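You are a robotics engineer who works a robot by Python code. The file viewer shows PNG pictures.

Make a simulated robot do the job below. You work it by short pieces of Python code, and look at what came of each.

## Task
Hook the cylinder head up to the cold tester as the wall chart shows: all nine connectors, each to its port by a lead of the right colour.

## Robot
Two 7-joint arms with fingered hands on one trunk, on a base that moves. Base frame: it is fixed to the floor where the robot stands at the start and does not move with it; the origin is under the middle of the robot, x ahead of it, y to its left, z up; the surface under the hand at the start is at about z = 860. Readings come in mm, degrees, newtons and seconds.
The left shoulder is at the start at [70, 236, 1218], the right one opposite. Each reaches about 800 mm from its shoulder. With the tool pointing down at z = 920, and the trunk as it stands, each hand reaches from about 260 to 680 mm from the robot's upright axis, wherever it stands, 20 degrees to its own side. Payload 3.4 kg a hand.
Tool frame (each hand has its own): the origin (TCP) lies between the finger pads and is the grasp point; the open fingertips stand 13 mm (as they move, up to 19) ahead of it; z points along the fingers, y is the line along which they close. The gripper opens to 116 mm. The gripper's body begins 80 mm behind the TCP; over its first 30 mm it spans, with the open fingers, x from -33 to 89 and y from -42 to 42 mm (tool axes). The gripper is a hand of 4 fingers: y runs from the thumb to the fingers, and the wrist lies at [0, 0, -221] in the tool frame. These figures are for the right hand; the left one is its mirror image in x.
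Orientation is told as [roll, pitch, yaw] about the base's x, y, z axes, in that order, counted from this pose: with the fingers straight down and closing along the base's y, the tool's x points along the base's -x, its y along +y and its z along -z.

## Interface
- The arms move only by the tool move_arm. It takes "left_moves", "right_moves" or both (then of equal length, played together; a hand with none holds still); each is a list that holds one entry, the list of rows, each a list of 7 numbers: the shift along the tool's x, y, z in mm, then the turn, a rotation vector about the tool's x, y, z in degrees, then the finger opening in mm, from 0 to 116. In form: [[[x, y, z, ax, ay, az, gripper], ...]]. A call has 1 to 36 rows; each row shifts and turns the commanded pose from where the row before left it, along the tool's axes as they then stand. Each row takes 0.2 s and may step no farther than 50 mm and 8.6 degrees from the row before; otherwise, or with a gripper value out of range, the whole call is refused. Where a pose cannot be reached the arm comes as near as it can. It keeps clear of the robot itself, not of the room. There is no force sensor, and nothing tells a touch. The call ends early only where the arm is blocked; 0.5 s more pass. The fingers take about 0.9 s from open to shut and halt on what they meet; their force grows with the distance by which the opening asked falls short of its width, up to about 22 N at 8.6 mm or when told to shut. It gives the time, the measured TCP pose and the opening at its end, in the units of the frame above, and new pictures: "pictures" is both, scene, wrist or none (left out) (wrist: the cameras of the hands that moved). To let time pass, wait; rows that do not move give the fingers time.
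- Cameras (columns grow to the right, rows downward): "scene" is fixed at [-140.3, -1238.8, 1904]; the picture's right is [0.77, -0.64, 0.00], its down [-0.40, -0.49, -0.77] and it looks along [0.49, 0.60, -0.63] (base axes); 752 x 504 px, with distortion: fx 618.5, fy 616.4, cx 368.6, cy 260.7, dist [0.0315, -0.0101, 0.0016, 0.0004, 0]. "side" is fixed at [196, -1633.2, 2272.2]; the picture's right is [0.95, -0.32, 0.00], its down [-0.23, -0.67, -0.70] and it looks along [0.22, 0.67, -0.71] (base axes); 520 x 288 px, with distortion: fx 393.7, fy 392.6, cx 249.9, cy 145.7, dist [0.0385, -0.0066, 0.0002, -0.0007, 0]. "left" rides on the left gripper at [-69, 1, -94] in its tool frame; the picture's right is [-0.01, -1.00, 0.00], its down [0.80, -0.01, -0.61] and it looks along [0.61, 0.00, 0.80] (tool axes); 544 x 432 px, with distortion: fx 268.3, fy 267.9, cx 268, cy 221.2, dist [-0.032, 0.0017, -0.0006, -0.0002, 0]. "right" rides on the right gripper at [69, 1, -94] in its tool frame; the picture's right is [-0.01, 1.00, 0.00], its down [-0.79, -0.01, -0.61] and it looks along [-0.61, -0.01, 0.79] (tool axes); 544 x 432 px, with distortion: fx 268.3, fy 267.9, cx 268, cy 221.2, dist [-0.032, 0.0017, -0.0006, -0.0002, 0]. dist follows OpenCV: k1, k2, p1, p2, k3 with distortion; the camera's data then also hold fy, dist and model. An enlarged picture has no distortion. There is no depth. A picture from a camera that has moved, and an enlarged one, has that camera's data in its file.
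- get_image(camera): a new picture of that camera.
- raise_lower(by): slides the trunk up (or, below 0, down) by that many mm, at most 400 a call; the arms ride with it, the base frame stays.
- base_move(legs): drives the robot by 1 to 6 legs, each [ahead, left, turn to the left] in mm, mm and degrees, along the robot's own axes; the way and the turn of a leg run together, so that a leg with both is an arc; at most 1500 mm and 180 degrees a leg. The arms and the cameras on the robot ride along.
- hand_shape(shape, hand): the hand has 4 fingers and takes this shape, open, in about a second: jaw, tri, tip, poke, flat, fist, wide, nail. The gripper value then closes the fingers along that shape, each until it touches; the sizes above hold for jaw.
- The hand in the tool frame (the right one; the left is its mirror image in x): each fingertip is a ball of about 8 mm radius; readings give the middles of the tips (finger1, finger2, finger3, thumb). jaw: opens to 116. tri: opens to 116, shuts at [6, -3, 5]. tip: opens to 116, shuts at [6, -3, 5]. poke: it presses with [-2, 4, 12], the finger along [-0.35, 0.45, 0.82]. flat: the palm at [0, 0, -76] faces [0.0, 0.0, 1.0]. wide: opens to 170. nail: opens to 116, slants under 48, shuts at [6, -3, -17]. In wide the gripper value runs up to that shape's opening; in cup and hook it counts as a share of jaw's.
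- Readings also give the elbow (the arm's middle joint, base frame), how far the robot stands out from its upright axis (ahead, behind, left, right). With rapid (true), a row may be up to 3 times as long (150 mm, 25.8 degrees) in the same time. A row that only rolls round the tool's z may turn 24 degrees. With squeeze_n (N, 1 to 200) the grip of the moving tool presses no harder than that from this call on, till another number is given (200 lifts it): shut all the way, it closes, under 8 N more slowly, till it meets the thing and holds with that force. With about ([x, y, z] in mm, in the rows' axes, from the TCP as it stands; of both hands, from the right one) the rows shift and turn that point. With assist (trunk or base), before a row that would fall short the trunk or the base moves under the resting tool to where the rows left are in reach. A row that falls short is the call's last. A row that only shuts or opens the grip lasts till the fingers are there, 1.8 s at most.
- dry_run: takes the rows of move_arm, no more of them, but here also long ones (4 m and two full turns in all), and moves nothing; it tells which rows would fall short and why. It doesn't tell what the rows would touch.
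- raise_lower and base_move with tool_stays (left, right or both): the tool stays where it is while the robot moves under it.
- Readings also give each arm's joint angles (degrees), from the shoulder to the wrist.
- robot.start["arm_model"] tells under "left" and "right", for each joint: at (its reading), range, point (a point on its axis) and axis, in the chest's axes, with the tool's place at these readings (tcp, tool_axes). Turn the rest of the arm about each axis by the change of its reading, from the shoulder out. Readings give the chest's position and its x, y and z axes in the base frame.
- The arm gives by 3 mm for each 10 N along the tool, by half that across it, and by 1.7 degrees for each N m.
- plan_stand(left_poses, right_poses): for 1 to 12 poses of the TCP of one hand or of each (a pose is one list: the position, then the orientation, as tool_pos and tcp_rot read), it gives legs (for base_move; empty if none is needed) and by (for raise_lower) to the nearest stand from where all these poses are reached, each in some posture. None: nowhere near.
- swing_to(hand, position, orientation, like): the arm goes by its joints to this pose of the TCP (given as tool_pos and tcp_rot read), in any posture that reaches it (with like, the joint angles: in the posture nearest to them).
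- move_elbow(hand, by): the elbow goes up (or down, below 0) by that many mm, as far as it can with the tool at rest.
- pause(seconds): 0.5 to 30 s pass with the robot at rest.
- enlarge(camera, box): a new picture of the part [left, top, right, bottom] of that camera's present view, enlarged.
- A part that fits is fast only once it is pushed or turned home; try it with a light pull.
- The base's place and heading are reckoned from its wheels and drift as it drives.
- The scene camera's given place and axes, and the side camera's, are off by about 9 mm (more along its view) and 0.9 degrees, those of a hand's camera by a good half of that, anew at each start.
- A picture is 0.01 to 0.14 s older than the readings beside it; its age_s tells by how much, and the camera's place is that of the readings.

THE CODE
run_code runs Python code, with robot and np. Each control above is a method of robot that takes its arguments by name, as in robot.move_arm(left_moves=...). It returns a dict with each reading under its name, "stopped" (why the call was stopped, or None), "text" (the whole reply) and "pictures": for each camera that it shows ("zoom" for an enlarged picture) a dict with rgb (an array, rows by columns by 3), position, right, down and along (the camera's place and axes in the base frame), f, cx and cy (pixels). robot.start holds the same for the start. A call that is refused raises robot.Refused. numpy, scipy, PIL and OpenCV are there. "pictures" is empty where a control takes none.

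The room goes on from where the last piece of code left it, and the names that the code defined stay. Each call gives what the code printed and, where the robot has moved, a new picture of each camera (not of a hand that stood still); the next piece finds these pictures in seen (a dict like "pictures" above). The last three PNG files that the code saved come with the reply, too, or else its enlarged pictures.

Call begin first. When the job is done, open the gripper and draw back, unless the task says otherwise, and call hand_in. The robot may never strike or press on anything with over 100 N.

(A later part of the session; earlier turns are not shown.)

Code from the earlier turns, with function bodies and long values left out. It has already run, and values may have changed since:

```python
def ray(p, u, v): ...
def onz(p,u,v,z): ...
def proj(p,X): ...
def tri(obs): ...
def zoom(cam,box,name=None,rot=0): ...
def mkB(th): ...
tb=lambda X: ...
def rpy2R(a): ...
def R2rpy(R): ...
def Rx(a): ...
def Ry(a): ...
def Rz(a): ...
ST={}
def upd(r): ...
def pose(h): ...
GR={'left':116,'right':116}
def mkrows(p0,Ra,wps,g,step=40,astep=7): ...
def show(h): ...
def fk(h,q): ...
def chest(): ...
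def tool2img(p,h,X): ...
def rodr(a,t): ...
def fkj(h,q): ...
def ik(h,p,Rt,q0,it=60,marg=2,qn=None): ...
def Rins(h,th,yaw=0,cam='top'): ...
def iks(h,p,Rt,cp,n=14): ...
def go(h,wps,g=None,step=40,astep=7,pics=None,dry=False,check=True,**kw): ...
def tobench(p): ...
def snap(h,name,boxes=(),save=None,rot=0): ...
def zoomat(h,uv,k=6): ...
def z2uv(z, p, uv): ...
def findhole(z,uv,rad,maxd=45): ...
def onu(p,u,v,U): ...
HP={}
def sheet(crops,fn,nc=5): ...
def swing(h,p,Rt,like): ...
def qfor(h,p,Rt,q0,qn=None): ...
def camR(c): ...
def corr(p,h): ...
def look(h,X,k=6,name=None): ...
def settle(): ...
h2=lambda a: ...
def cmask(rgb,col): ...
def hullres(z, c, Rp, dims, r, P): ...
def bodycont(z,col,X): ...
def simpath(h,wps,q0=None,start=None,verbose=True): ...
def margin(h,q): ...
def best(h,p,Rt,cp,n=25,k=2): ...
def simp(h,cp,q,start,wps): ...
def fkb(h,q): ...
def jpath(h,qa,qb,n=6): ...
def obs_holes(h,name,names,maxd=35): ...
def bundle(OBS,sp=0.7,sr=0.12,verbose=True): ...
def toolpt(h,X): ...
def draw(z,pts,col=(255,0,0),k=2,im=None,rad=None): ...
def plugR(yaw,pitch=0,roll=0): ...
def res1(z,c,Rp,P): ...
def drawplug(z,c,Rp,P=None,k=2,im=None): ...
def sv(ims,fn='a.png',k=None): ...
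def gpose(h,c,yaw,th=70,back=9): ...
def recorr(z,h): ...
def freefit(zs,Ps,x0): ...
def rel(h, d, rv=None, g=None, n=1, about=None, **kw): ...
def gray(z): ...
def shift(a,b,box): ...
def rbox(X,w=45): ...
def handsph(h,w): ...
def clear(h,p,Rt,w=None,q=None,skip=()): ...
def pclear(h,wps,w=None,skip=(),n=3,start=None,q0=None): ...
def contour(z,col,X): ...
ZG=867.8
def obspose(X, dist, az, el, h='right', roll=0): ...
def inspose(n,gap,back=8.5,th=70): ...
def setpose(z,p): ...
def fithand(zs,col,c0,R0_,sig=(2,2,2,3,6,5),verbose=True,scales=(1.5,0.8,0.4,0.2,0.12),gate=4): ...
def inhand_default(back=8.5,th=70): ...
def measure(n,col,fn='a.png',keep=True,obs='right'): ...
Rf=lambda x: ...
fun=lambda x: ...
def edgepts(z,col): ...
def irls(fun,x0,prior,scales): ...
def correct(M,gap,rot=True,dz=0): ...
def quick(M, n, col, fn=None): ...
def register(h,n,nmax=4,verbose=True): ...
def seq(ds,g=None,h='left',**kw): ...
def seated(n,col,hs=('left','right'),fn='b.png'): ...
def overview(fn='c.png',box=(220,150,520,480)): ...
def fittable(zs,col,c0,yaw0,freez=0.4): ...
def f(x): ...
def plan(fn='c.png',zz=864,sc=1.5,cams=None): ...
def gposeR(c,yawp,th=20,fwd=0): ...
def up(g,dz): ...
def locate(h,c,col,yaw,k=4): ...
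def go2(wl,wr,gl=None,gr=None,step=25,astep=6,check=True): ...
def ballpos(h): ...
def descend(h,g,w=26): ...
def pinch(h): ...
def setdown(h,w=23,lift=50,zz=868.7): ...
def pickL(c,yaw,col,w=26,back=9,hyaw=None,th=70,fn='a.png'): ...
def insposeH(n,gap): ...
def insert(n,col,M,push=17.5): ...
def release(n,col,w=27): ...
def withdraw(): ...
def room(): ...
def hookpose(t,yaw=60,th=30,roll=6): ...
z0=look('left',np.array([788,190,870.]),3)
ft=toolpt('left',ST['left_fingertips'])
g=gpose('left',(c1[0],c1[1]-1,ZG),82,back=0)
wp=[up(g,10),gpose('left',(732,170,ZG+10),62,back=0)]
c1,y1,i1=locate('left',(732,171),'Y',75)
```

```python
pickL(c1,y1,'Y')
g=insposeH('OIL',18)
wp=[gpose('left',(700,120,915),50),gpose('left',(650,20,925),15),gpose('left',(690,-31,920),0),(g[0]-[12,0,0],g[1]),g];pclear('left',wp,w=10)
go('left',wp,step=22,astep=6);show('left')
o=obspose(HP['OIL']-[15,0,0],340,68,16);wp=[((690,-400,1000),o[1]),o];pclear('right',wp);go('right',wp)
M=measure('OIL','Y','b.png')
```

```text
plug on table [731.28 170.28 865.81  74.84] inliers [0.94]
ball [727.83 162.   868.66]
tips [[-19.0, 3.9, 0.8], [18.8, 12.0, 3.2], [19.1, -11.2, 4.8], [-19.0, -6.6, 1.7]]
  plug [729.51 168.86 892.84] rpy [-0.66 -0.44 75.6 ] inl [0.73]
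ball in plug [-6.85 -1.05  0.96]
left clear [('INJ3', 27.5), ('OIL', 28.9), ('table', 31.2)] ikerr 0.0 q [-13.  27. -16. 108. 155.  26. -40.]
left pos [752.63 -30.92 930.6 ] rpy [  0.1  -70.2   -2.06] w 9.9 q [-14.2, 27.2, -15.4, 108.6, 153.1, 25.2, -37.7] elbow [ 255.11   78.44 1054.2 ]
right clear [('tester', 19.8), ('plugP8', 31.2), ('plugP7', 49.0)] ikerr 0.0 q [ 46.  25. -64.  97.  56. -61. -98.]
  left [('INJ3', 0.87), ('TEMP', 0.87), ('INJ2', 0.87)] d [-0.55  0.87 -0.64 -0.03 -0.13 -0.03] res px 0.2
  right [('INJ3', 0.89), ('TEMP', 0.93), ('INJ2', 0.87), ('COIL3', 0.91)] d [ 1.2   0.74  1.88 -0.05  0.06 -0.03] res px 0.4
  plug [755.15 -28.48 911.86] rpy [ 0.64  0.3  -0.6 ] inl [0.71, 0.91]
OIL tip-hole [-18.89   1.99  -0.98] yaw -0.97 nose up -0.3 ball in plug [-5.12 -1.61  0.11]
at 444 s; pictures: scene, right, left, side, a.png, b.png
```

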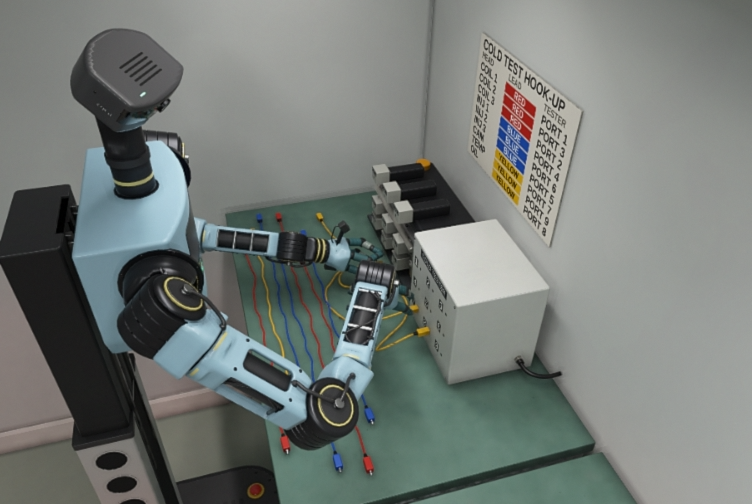

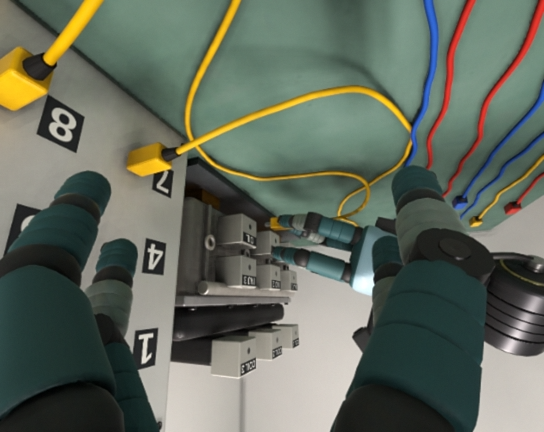

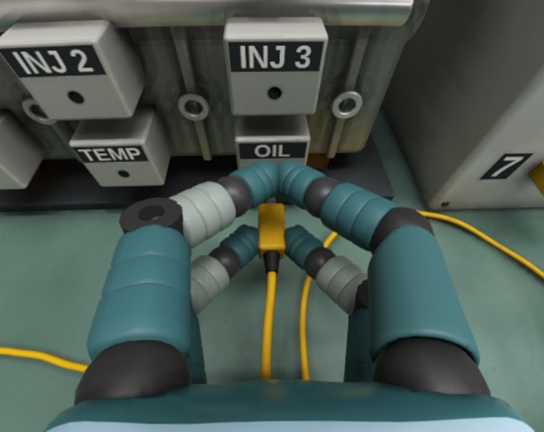

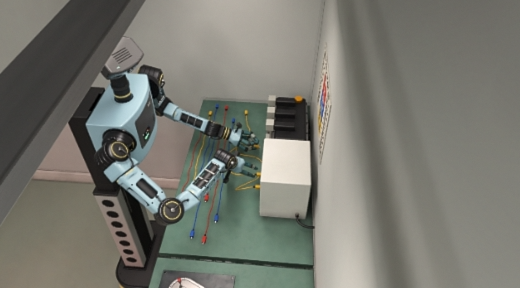

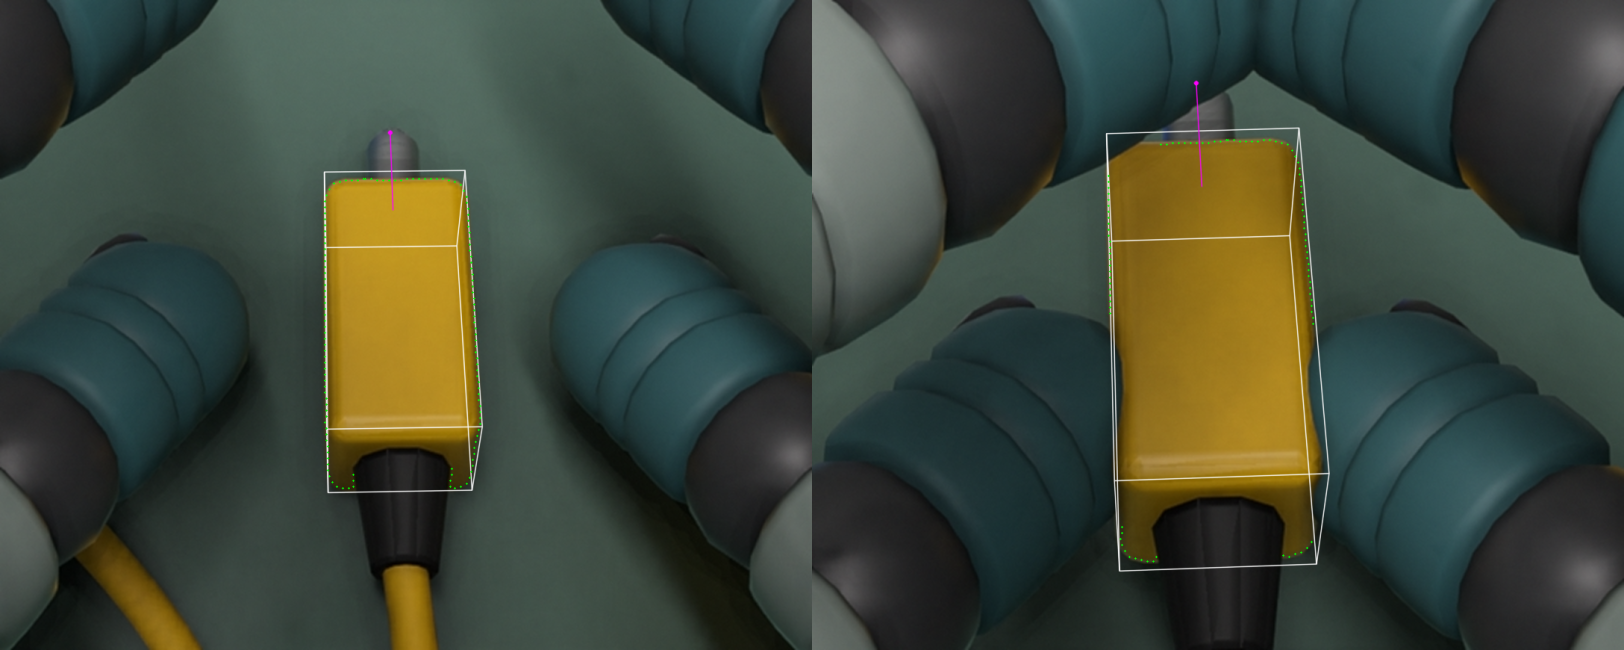

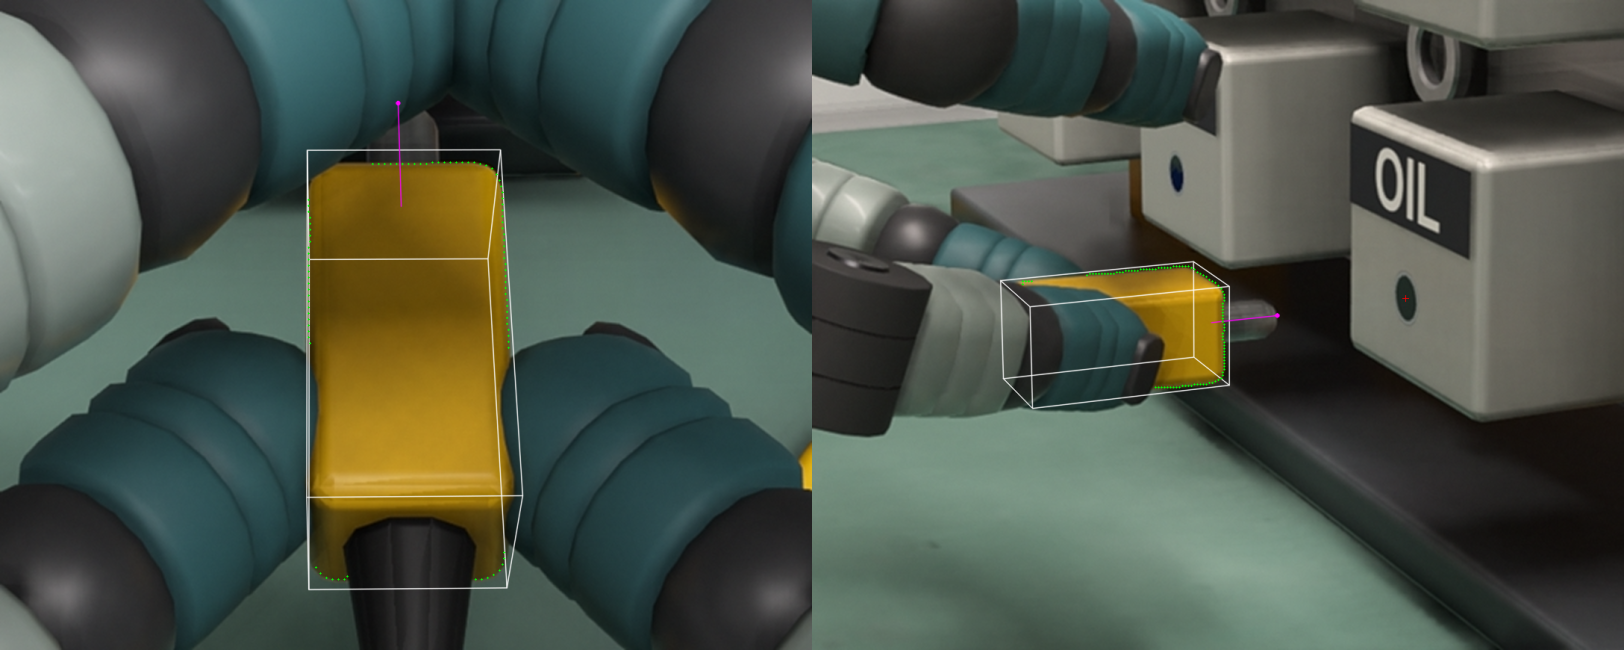

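```python
M=insert('OIL','Y',M);release('OIL','Y');withdraw()
```

```text
left [('INJ3', 0.86), ('TEMP', 0.87), ('INJ2', 0.87)] d [-0.53  0.01 -0.51  0.02 -0.04 -0.02] res px 0.0
  right [('INJ3', 0.86), ('TEMP', 0.92), ('INJ2', 0.88), ('COIL3', 0.91)] d [ 1.2   0.76  1.87 -0.05  0.06 -0.02] res px 0.4
  plug [770.44 -32.28 913.98] rpy [-0.34  0.79 -0.84] inl [0.8, 0.9]
OIL tip-hole [-3.63 -2.01  0.94] yaw -1.21 nose up -0.79 ball in plug [-5.98 -1.71 -0.49]
  left [('INJ3', 0.87), ('TEMP', 0.87), ('INJ2', 0.88)] d [ 0.68 -0.55  0.21 -0.04 -0.05 -0.06] res px 0.3
  right [('INJ3', 0.84), ('TEMP', 0.93), ('INJ2', 0.88), ('COIL3', 0.92)] d [ 1.22  0.69  1.69 -0.05  0.05 -0.02] res px 0.5
  plug [771.42 -31.64 912.91] rpy [-0.45  0.06  0.76] inl [0.79, 0.84]
OIL tip-hole [-2.63 -0.71  0.18] yaw 0.39 nose up -0.06 ball in plug [-6.93 -2.28  0.3 ]
  left [('INJ3', 0.88), ('TEMP', 0.88), ('INJ2', 0.88)] d [-0.34  0.22  0.28 -0.   -0.03  0.04] res px 0.0
  right [('INJ3', 0.85), ('TEMP', 0.92), ('INJ2', 0.89), ('COIL3', 0.92)] d [ 1.23  0.72  1.76 -0.05  0.07 -0.02] res px 0.4
  plug [771.54 -30.8  912.01] rpy [ 0.03 -0.56  0.26] inl [0.76, 0.81]
OIL tip-hole [-2.51 -0.07 -0.46] yaw -0.11 nose up 0.56 ball in plug [-6.88 -2.75  0.9 ]
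  left [('INJ3', 0.87), ('TEMP', 0.88), ('INJ2', 0.88)] d [-0.51  0.06  0.47  0.12 -0.02 -0.04] res px 0.3
  right [('INJ3', 0.82), ('TEMP', 0.93), ('INJ2', 0.87), ('COIL3', 0.92)] d [ 1.17  0.73  1.94 -0.06  0.07 -0.02] res px 0.5
  plug [776.97 -30.57 913.03] rpy [-0.58  0.67 -0.15] inl [0.67, 0.9]
OIL tip-hole [ 2.92 -0.05  0.04] yaw -0.52 nose up -0.67 ball in plug [-5.32 -1.59  0.53]
  left [('INJ3', 0.88), ('TEMP', 0.88), ('INJ2', 0.88)] d [-0.16  0.03  0.48  0.02 -0.08 -0.05] res px 0.2
  right [('INJ3', 0.81), ('TEMP', 0.94), ('INJ2', 0.87), ('COIL3', 0.92)] d [ 1.18  0.78  1.78 -0.05  0.07 -0.03] res px 0.4
  plug [784.22 -30.65 913.03] rpy [-0.52  1.52 -0.07] inl [0.84, 0.82]
OIL tip-hole [10.16 -0.14 -0.31] yaw -0.44 nose up -1.52 ball in plug [-5.94 -1.8   1.04]
tips [[-19.0, 3.9, 0.8], [18.8, 12.0, 3.2], [19.4, -10.9, 3.0], [-19.0, -6.6, 1.7]]
  left [('INJ3', 0.88), ('TEMP', 0.88), ('INJ2', 0.88)] d [ 0.07  1.25 -0.24  0.02 -0.08 -0.09] res px 0.3
  right [('INJ3', 0.81), ('TEMP', 0.94), ('INJ2', 0.88), ('COIL3', 0.9)] d [ 1.22  0.8   1.89 -0.04  0.06 -0.03] res px 0.2
  plug [784.21 -30.55 913.02] rpy [-1.58  1.44 -0.68] inl [0.83, 0.83]
OIL tip-hole [10.15 -0.3  -0.29] yaw -1.05 nose up -1.44 ball in plug [-6.28 -0.87  0.23]
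OIL seated depth [10.22  0.09  0.06] rpy [0.56 0.59 0.17]
at 506 s; pictures: scene, left, side, a.png, b.png
```

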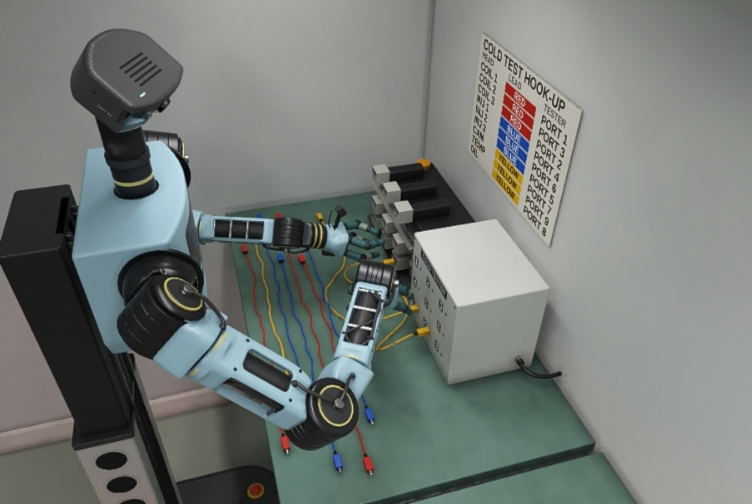

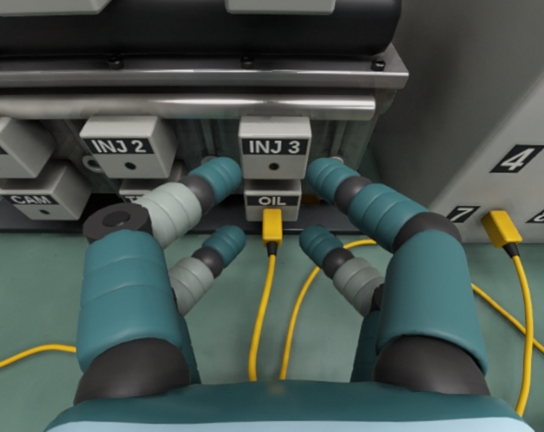

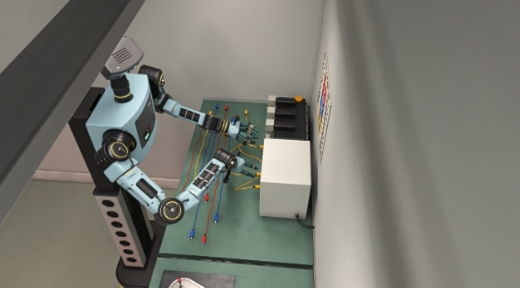

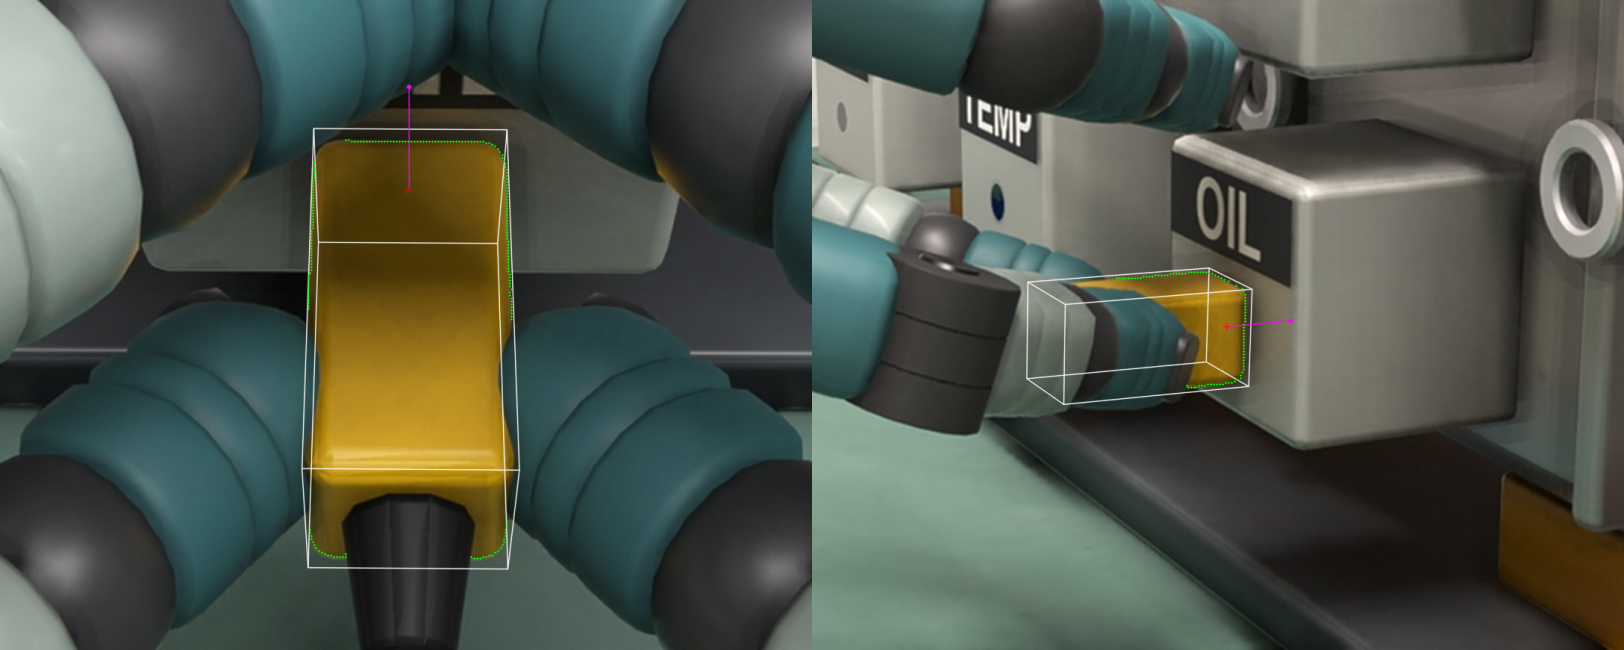

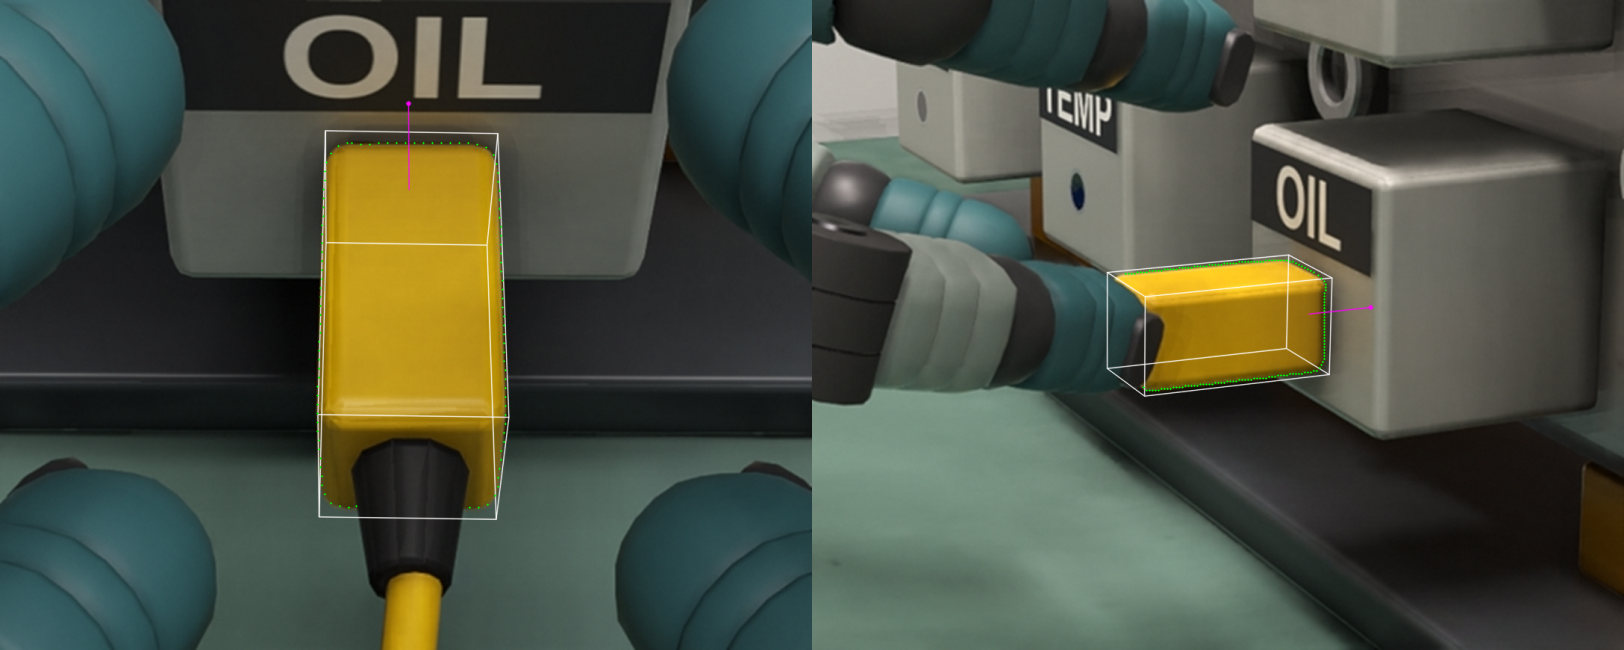

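```python
LOOSE={'Y2L':(672,278,94),'B1L':(610,207,90),'B1R':(617,-439,-90),'R2L':(581,104,90),'R2R':(584,-543,-90),'R3L':(554,312,90),'R3R':(556,-333,-90),'B2L':(527,119,90),'B2R':(530,-526,-90),
       'B3L':(498,321,90),'B3R':(501,-323,-90),'Y3L':(471,253,90),'Y3R':(474,-392,-90),'R1L':(439,183,90),'R1R':(441,-459,-90)}
_clear=clear
def clear(h,p,Rt,w=None,q=None,skip=()):
    out=_clear(h,p,Rt,w,q,skip)
    S=handsph(h,GR[h] if w is None else w);C=S[:,:3]@Rt.T+np.array(p,float)
    for n,(u,v,y) in LOOSE.items():
        if n in skip: continue
        L_=(C-[u,v,866.3])@Rz(y)
        a=np.linalg.norm(np.maximum(0,np.abs(L_)-[12,5,5]),axis=1)-2;b=np.linalg.norm(np.maximum(0,np.abs(L_)-[21,0,0]),axis=1)-3.3
        out[n]=float((np.minimum(a,b)-S[:,3]).min())
    return out
def gcheck(n,w=24,dy=0,th=70,back=9):
    u,v,y=LOOSE[n];g=gpose('left',(u,v,ZG),y+dy,th,back)
    print(n,[(a,round(b,1)) for a,b in sorted(clear('left',*g,w,skip=['table',n]).items(),key=lambda a:a[1])[:3]])
for n in LOOSE: gcheck(n)
OBSPARK=((660,-560,1050),Rins('right',30,70,'back'))
go('right',[((690,-400,1020),pose('right')[1]),OBSPARK])
u,v,y=LOOSE['Y3L'];g=gpose('left',(u,v,ZG),y)
wp=[gpose('left',(660,80,985),35),gpose('left',(560,210,960),75),up(g,42)]
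pclear('left',wp,w=26);go('left',wp,g=26);show('left')
c1,y1,i1=locate('left',(u,v),'Y',y);sv([i1])
```

```text
Y2L [('B1L', 9.5), ('INJ2', 52.4), ('TEMP', 54.9)]
B1L [('R2L', 11.7), ('B2L', 33.3), ('Y2L', 62.7)]
B1R [('R3R', 21.6), ('B3R', 70.4), ('R2R', 77.3)]
R2L [('B2L', 19.4), ('B1L', 75.9), ('R1L', 126.9)]
R2R [('B2R', 4.2), ('B1R', 11.7), ('R3R', 34.2)]
R3L [('B3L', 18.2), ('B1L', 18.3), ('Y3L', 23.5)]
R3R [('B3R', 7.9), ('Y3R', 67.3), ('B1R', 87.3)]
B2L [('R2L', 5.1), ('R1L', 75.1), ('B1L', 85.9)]
B2R [('R2R', 20.6), ('Y3R', 24.2), ('R1R', 30.2)]
B3L [('Y3L', 2.7), ('R3L', 9.2), ('R1L', 27.0)]
B3R [('R3R', 17.7), ('Y3R', 46.4), ('R1R', 112.8)]
Y3L [('R1L', 1.4), ('B2L', 24.2), ('B3L', 45.4)]
Y3R [('B3R', 2.7), ('R3R', 22.6), ('R1R', 45.6)]
R1L [('B2L', 28.7), ('Y3L', 48.3), ('R2L', 83.9)]
R1R [('Y3R', 1.2), ('B3R', 26.9), ('R3R', 71.0)]
left clear [('Y3L', 31.6), ('R1L', 41.0), ('plugOIL', 41.1)] ikerr 0.2 q [-29.  -3.  16. 116. 115.  74.  -3.]
left pos [469.69 245.79 928.1 ] rpy [  0.7  -70.    89.34] w 25.2 q [-29.6, -3.3, 16.7, 116.6, 115.4, 73.6, -3.3] elbow [ 181.7   -49.98 1049.4 ]
plug on table [472.21 251.33 865.8   90.54] inliers [0.97]
at 513 s; pictures: scene, right, left, side, a.png
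```

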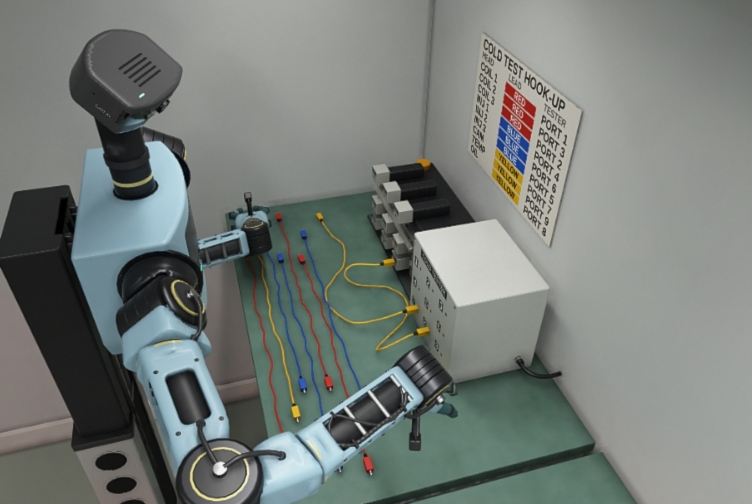

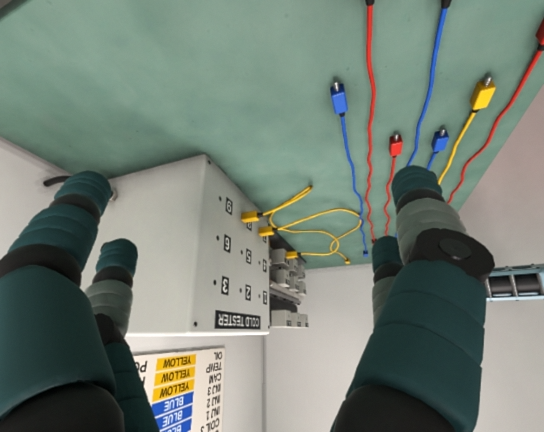

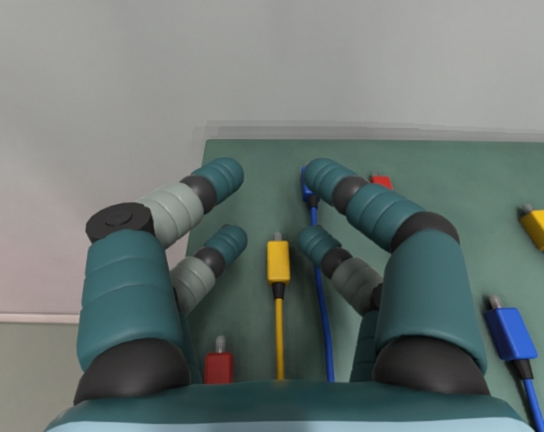

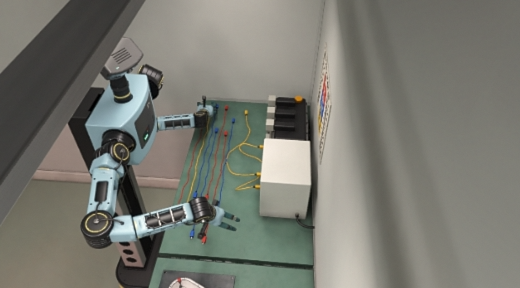

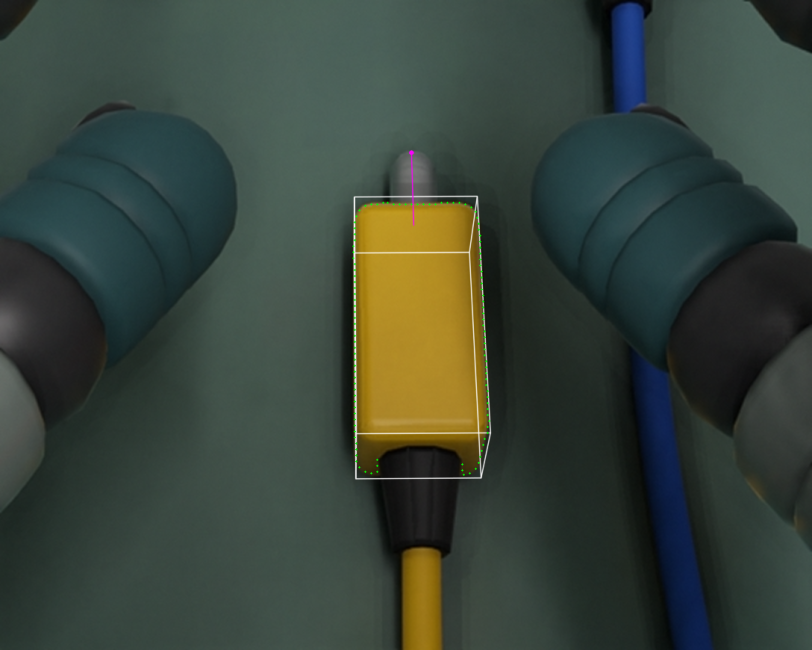

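```python
def carry(n,col,mids,gap=18,obs=None):
    g=insposeH(n,gap);wp=list(mids)+[(g[0]+[-25,0,8],g[1]),g]
    m=pclear('left',wp,w=10,skip=['table'])
    assert m>3,'path too tight'
    go('left',wp,step=22,astep=6);show('left')
def observe(n,col,dist=340,az=68,el=16,via=None):
    o=obspose(HP[n]-[15,0,0],dist,az,el);wp=([] if via is None else [(via,o[1])])+[o]
    m=pclear('right',wp);assert m>4,'observer too tight'
    go('right',wp);return measure(n,col,'b.png')
del LOOSE['Y3L']
pickL(c1,y1,'Y',w=22,back=9.5)
carry('TEMP','Y',[gpose('left',(482,225,960),88),gpose('left',(580,140,1010),55),gpose('left',(690,65,965),10)])
M=observe('TEMP','Y',350,68,20,via=(690,-330,1030))
```

```text
plug on table [472.46 251.5  865.81  90.48] inliers [0.95]
ball [472.28 240.33 867.28]
tips [[-18.3, 4.2, 0.9], [19.2, 13.5, 5.3], [19.2, -11.1, 4.2], [-18.8, -5.5, 1.6]]
  plug [471.31 248.86 891.57] rpy [-0.41 -0.27 88.81] inl [0.77]
ball in plug [-9.71 -1.67  0.94]
left clear [('INJ2', 30.3), ('TEMP', 31.5), ('R1L', 34.4)] ikerr 0.0 q [-17.  36.  -8. 106. 159.  21. -33.]
left pos [748.97  59.13 931.8 ] rpy [  0.5  -69.5    1.64] w 8.1 q [-16.4, 42.1, -12.4, 106.3, 151.0, 23.3, -19.6] elbow [ 261.7   139.46 1094.2 ]
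right clear [('tester', 23.2), ('plugP7', 51.8), ('rail', 55.1)] ikerr 0.0 q [ 53.   7. -68.  85.  52. -67. -91.]
  left [('INJ2', 0.88), ('CAM', 0.87), ('INJ3', 0.86), ('INJ1', 0.87)] d [-0.35  0.02 -0.08 -0.03 -0.09 -0.03] res px 0.4
  right [('INJ2', 0.89), ('INJ3', 0.91), ('INJ1', 0.88), ('COIL2', 0.91)] d [ 1.01  0.4   1.6   0.05 -0.01  0.01] res px 0.2
  plug [755.06  62.23 912.16] rpy [-0.38 -0.38  0.3 ] inl [0.85, 0.83]
TEMP tip-hole [-18.43   2.13  -0.32] yaw -0.07 nose up 0.38 ball in plug [-9.76 -1.39  0.4 ]
at 546 s; pictures: scene, right, left, side, a.png, b.png
```

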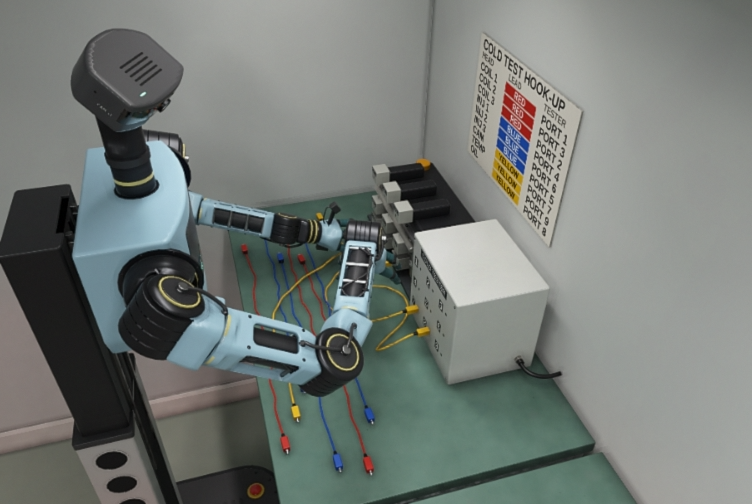

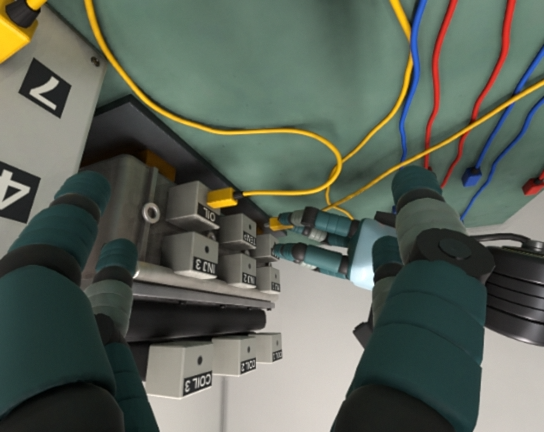

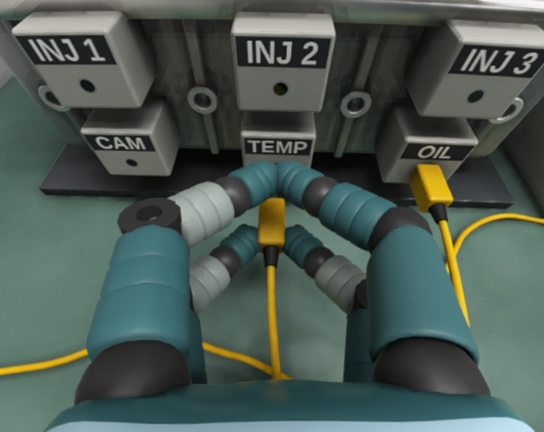

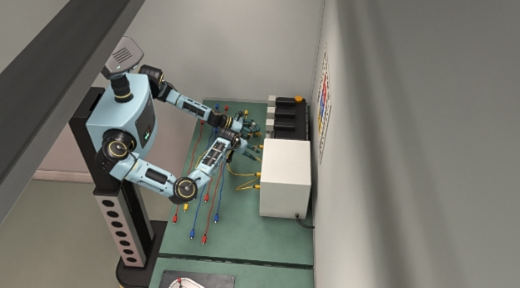

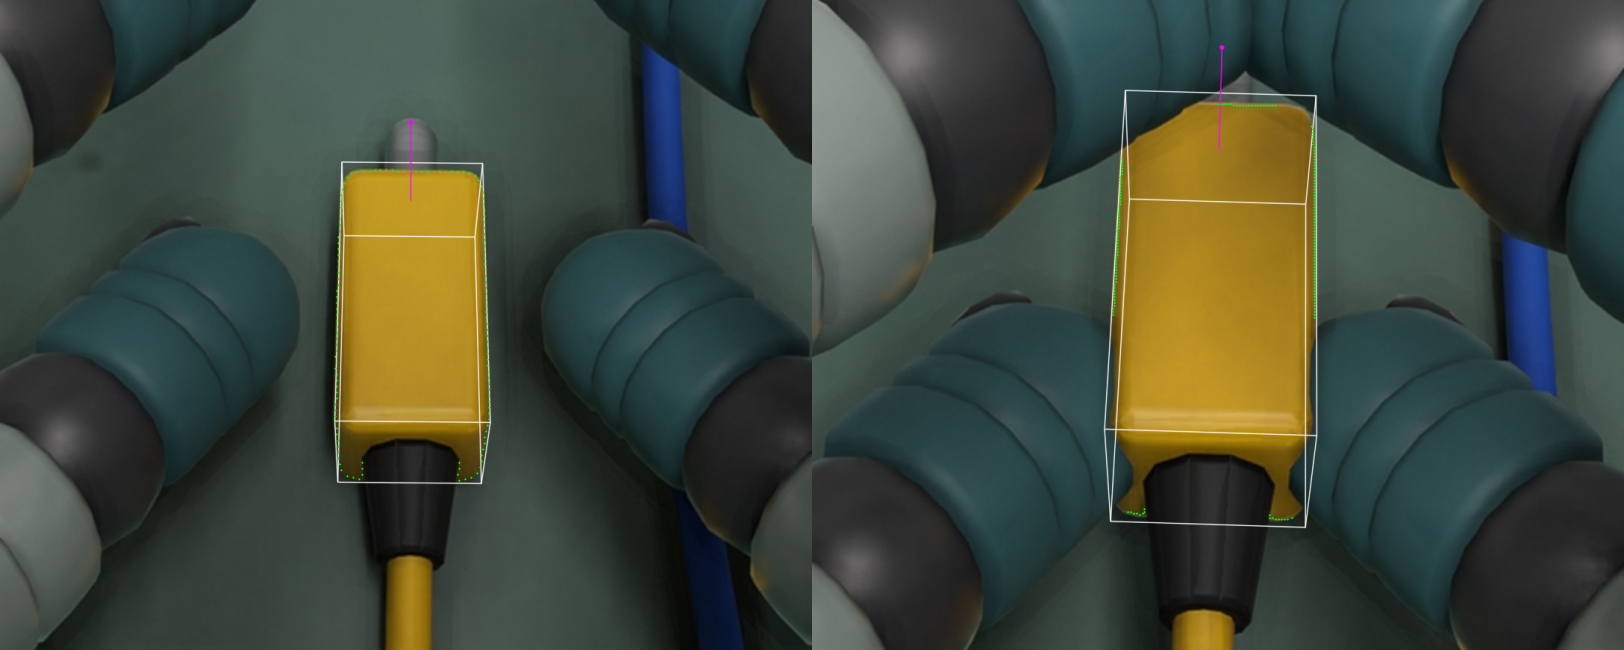

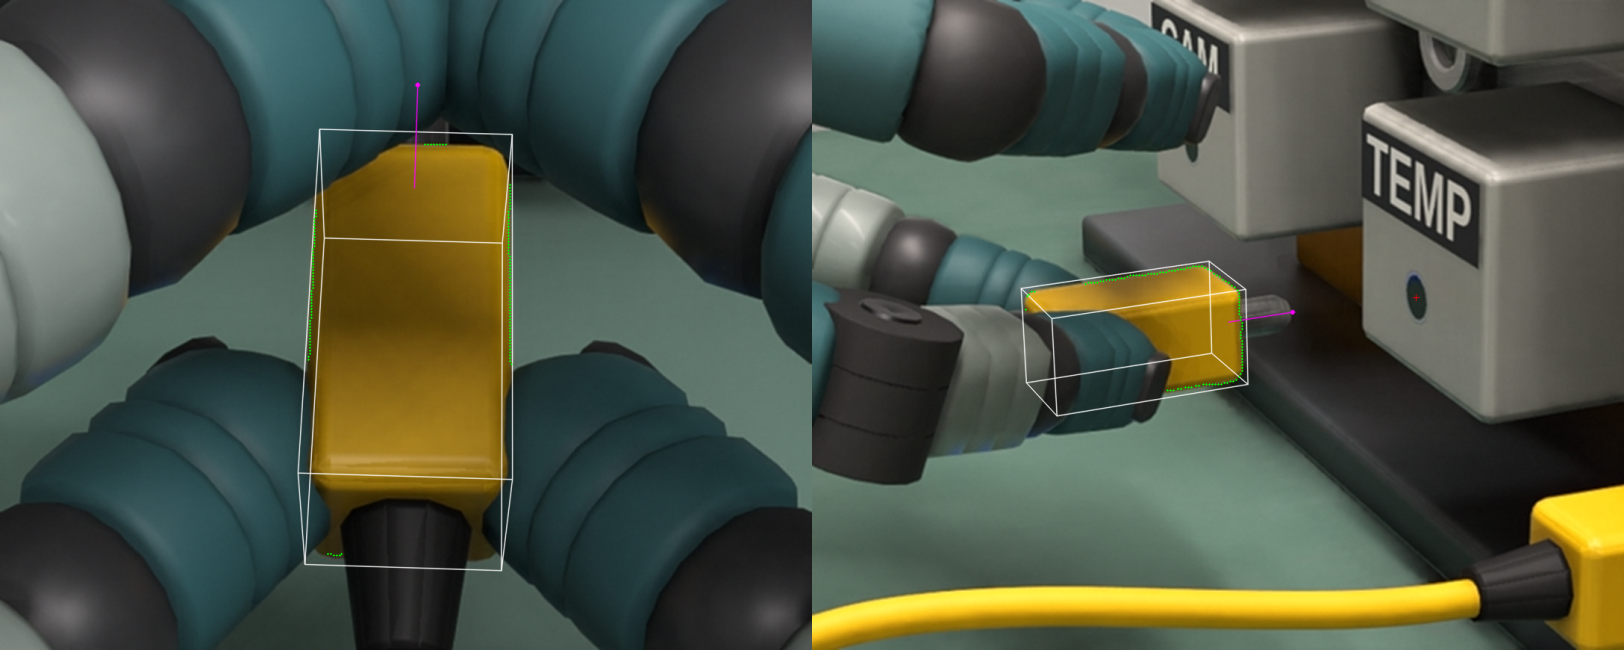

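```python
M=insert('TEMP','Y',M);release('TEMP','Y');withdraw()
u,v,y=LOOSE['Y2L'];g=gpose('left',(u,v,ZG),88)
wp=[gpose('left',(700,160,975),45),up(g,45)]
pclear('left',wp,w=26);go('left',wp,g=26);show('left')
c1,y1,i1=locate('left',(u,v),'Y',y);sv([i1],'c.png')
```

```text
left [('INJ2', 0.86), ('CAM', 0.87), ('INJ3', 0.86), ('INJ1', 0.87)] d [-0.54  0.97 -0.69  0.06 -0.06 -0.03] res px 0.3
  right [('INJ2', 0.85), ('INJ3', 0.89), ('INJ1', 0.87), ('COIL2', 0.91)] d [0.94 0.46 1.54 0.06 0.   0.01] res px 0.3
  plug [770.16  59.19 913.68] rpy [-0.13 -0.64  0.83] inl [0.79, 0.64]
TEMP tip-hole [-3.34 -0.79  1.31] yaw 0.46 nose up 0.64 ball in plug [-10.    -2.3    0.53]
  left [('INJ2', 0.88), ('CAM', 0.88), ('INJ3', 0.89), ('INJ1', 0.89)] d [-0.32  0.21  0.55 -0.05 -0.05 -0.07] res px 0.3
  right [('INJ2', 0.85), ('INJ3', 0.9), ('INJ1', 0.87), ('COIL2', 0.9)] d [ 1.    0.52  1.49  0.07 -0.01  0.01] res px 0.2
  plug [770.41  59.59 912.34] rpy [-0.39 -0.37  0.77] inl [0.7, 0.58]
TEMP tip-hole [-3.09 -0.42 -0.14] yaw 0.4 nose up 0.37 ball in plug [-9.59 -2.97  0.9 ]
  left [('INJ2', 0.87), ('CAM', 0.87), ('INJ3', 0.87), ('INJ1', 0.87)] d [-0.31 -0.34  0.2   0.01 -0.11 -0.04] res px 0.2
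  right [('INJ2', 0.82), ('INJ3', 0.89), ('INJ1', 0.88), ('COIL2', 0.9)] d [ 1.    0.56  1.45  0.08 -0.01  0.02] res px 0.2
  plug [776.88  60.22 912.06] rpy [-1.1  -0.37  0.58] inl [0.7, 0.6]
TEMP tip-hole [ 3.38  0.09 -0.42] yaw 0.21 nose up 0.37 ball in plug [-9.11 -2.23  0.46]
  left [('INJ2', 0.89), ('CAM', 0.89), ('INJ3', 0.88), ('INJ1', 0.89)] d [-0.36  0.45  0.73  0.04  0.01  0.02] res px 0.2
  right [('INJ2', 0.81), ('CAM', 1.02), ('INJ3', 0.89), ('INJ1', 0.88)] d [ 1.56  0.8   0.48  0.14  0.03 -0.02] res px 0.4
  plug [783.79  60.13 912.68] rpy [-0.87  0.99  0.26] inl [0.71, 0.57]
TEMP tip-hole [10.29 -0.17 -0.37] yaw -0.11 nose up -0.99 ball in plug [-7.98 -1.99 -0.72]
tips [[-18.3, 4.2, 0.9], [19.4, 11.5, 4.5], [19.2, -11.1, 4.2], [-18.8, -5.5, 1.6]]
  left [('INJ2', 0.87), ('CAM', 0.87), ('INJ3', 0.87), ('INJ1', 0.87)] d [ 0.43 -0.44  0.1   0.07  0.03 -0.02] res px 0.3
  right [('INJ2', 0.81), ('INJ3', 0.88), ('INJ1', 0.87), ('COIL2', 0.9)] d [ 1.17  0.53  0.34  0.06  0.   -0.  ] res px 0.2
  plug [783.72  60.11 912.67] rpy [-1.32  0.86  0.56] inl [0.83, 0.59]
TEMP tip-hole [10.22 -0.07 -0.33] yaw 0.19 nose up -0.86 ball in plug [-8.36 -1.95 -0.73]
TEMP seated depth [10.3   0.19  0.05] rpy [ 0.58 -0.2   1.24]
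left clear [('Y2L', 34.1), ('INJ2', 37.9), ('plugTEMP', 38.1)] ikerr 0.0 q [ 10.  21.  -6.  79. 132.  88.   2.]
left pos [668.69 272.46 932.2 ] rpy [  0.4  -69.9   88.04] w 26.4 q [8.9, 20.6, -4.3, 79.6, 131.0, 87.7, 1.7] elbow [ 359.13   51.32 1051.6 ]
plug on table [670.45 278.77 865.8   94.74] inliers [0.95]
at 608 s; pictures: scene, left, side, a.png, b.png, c.png
```

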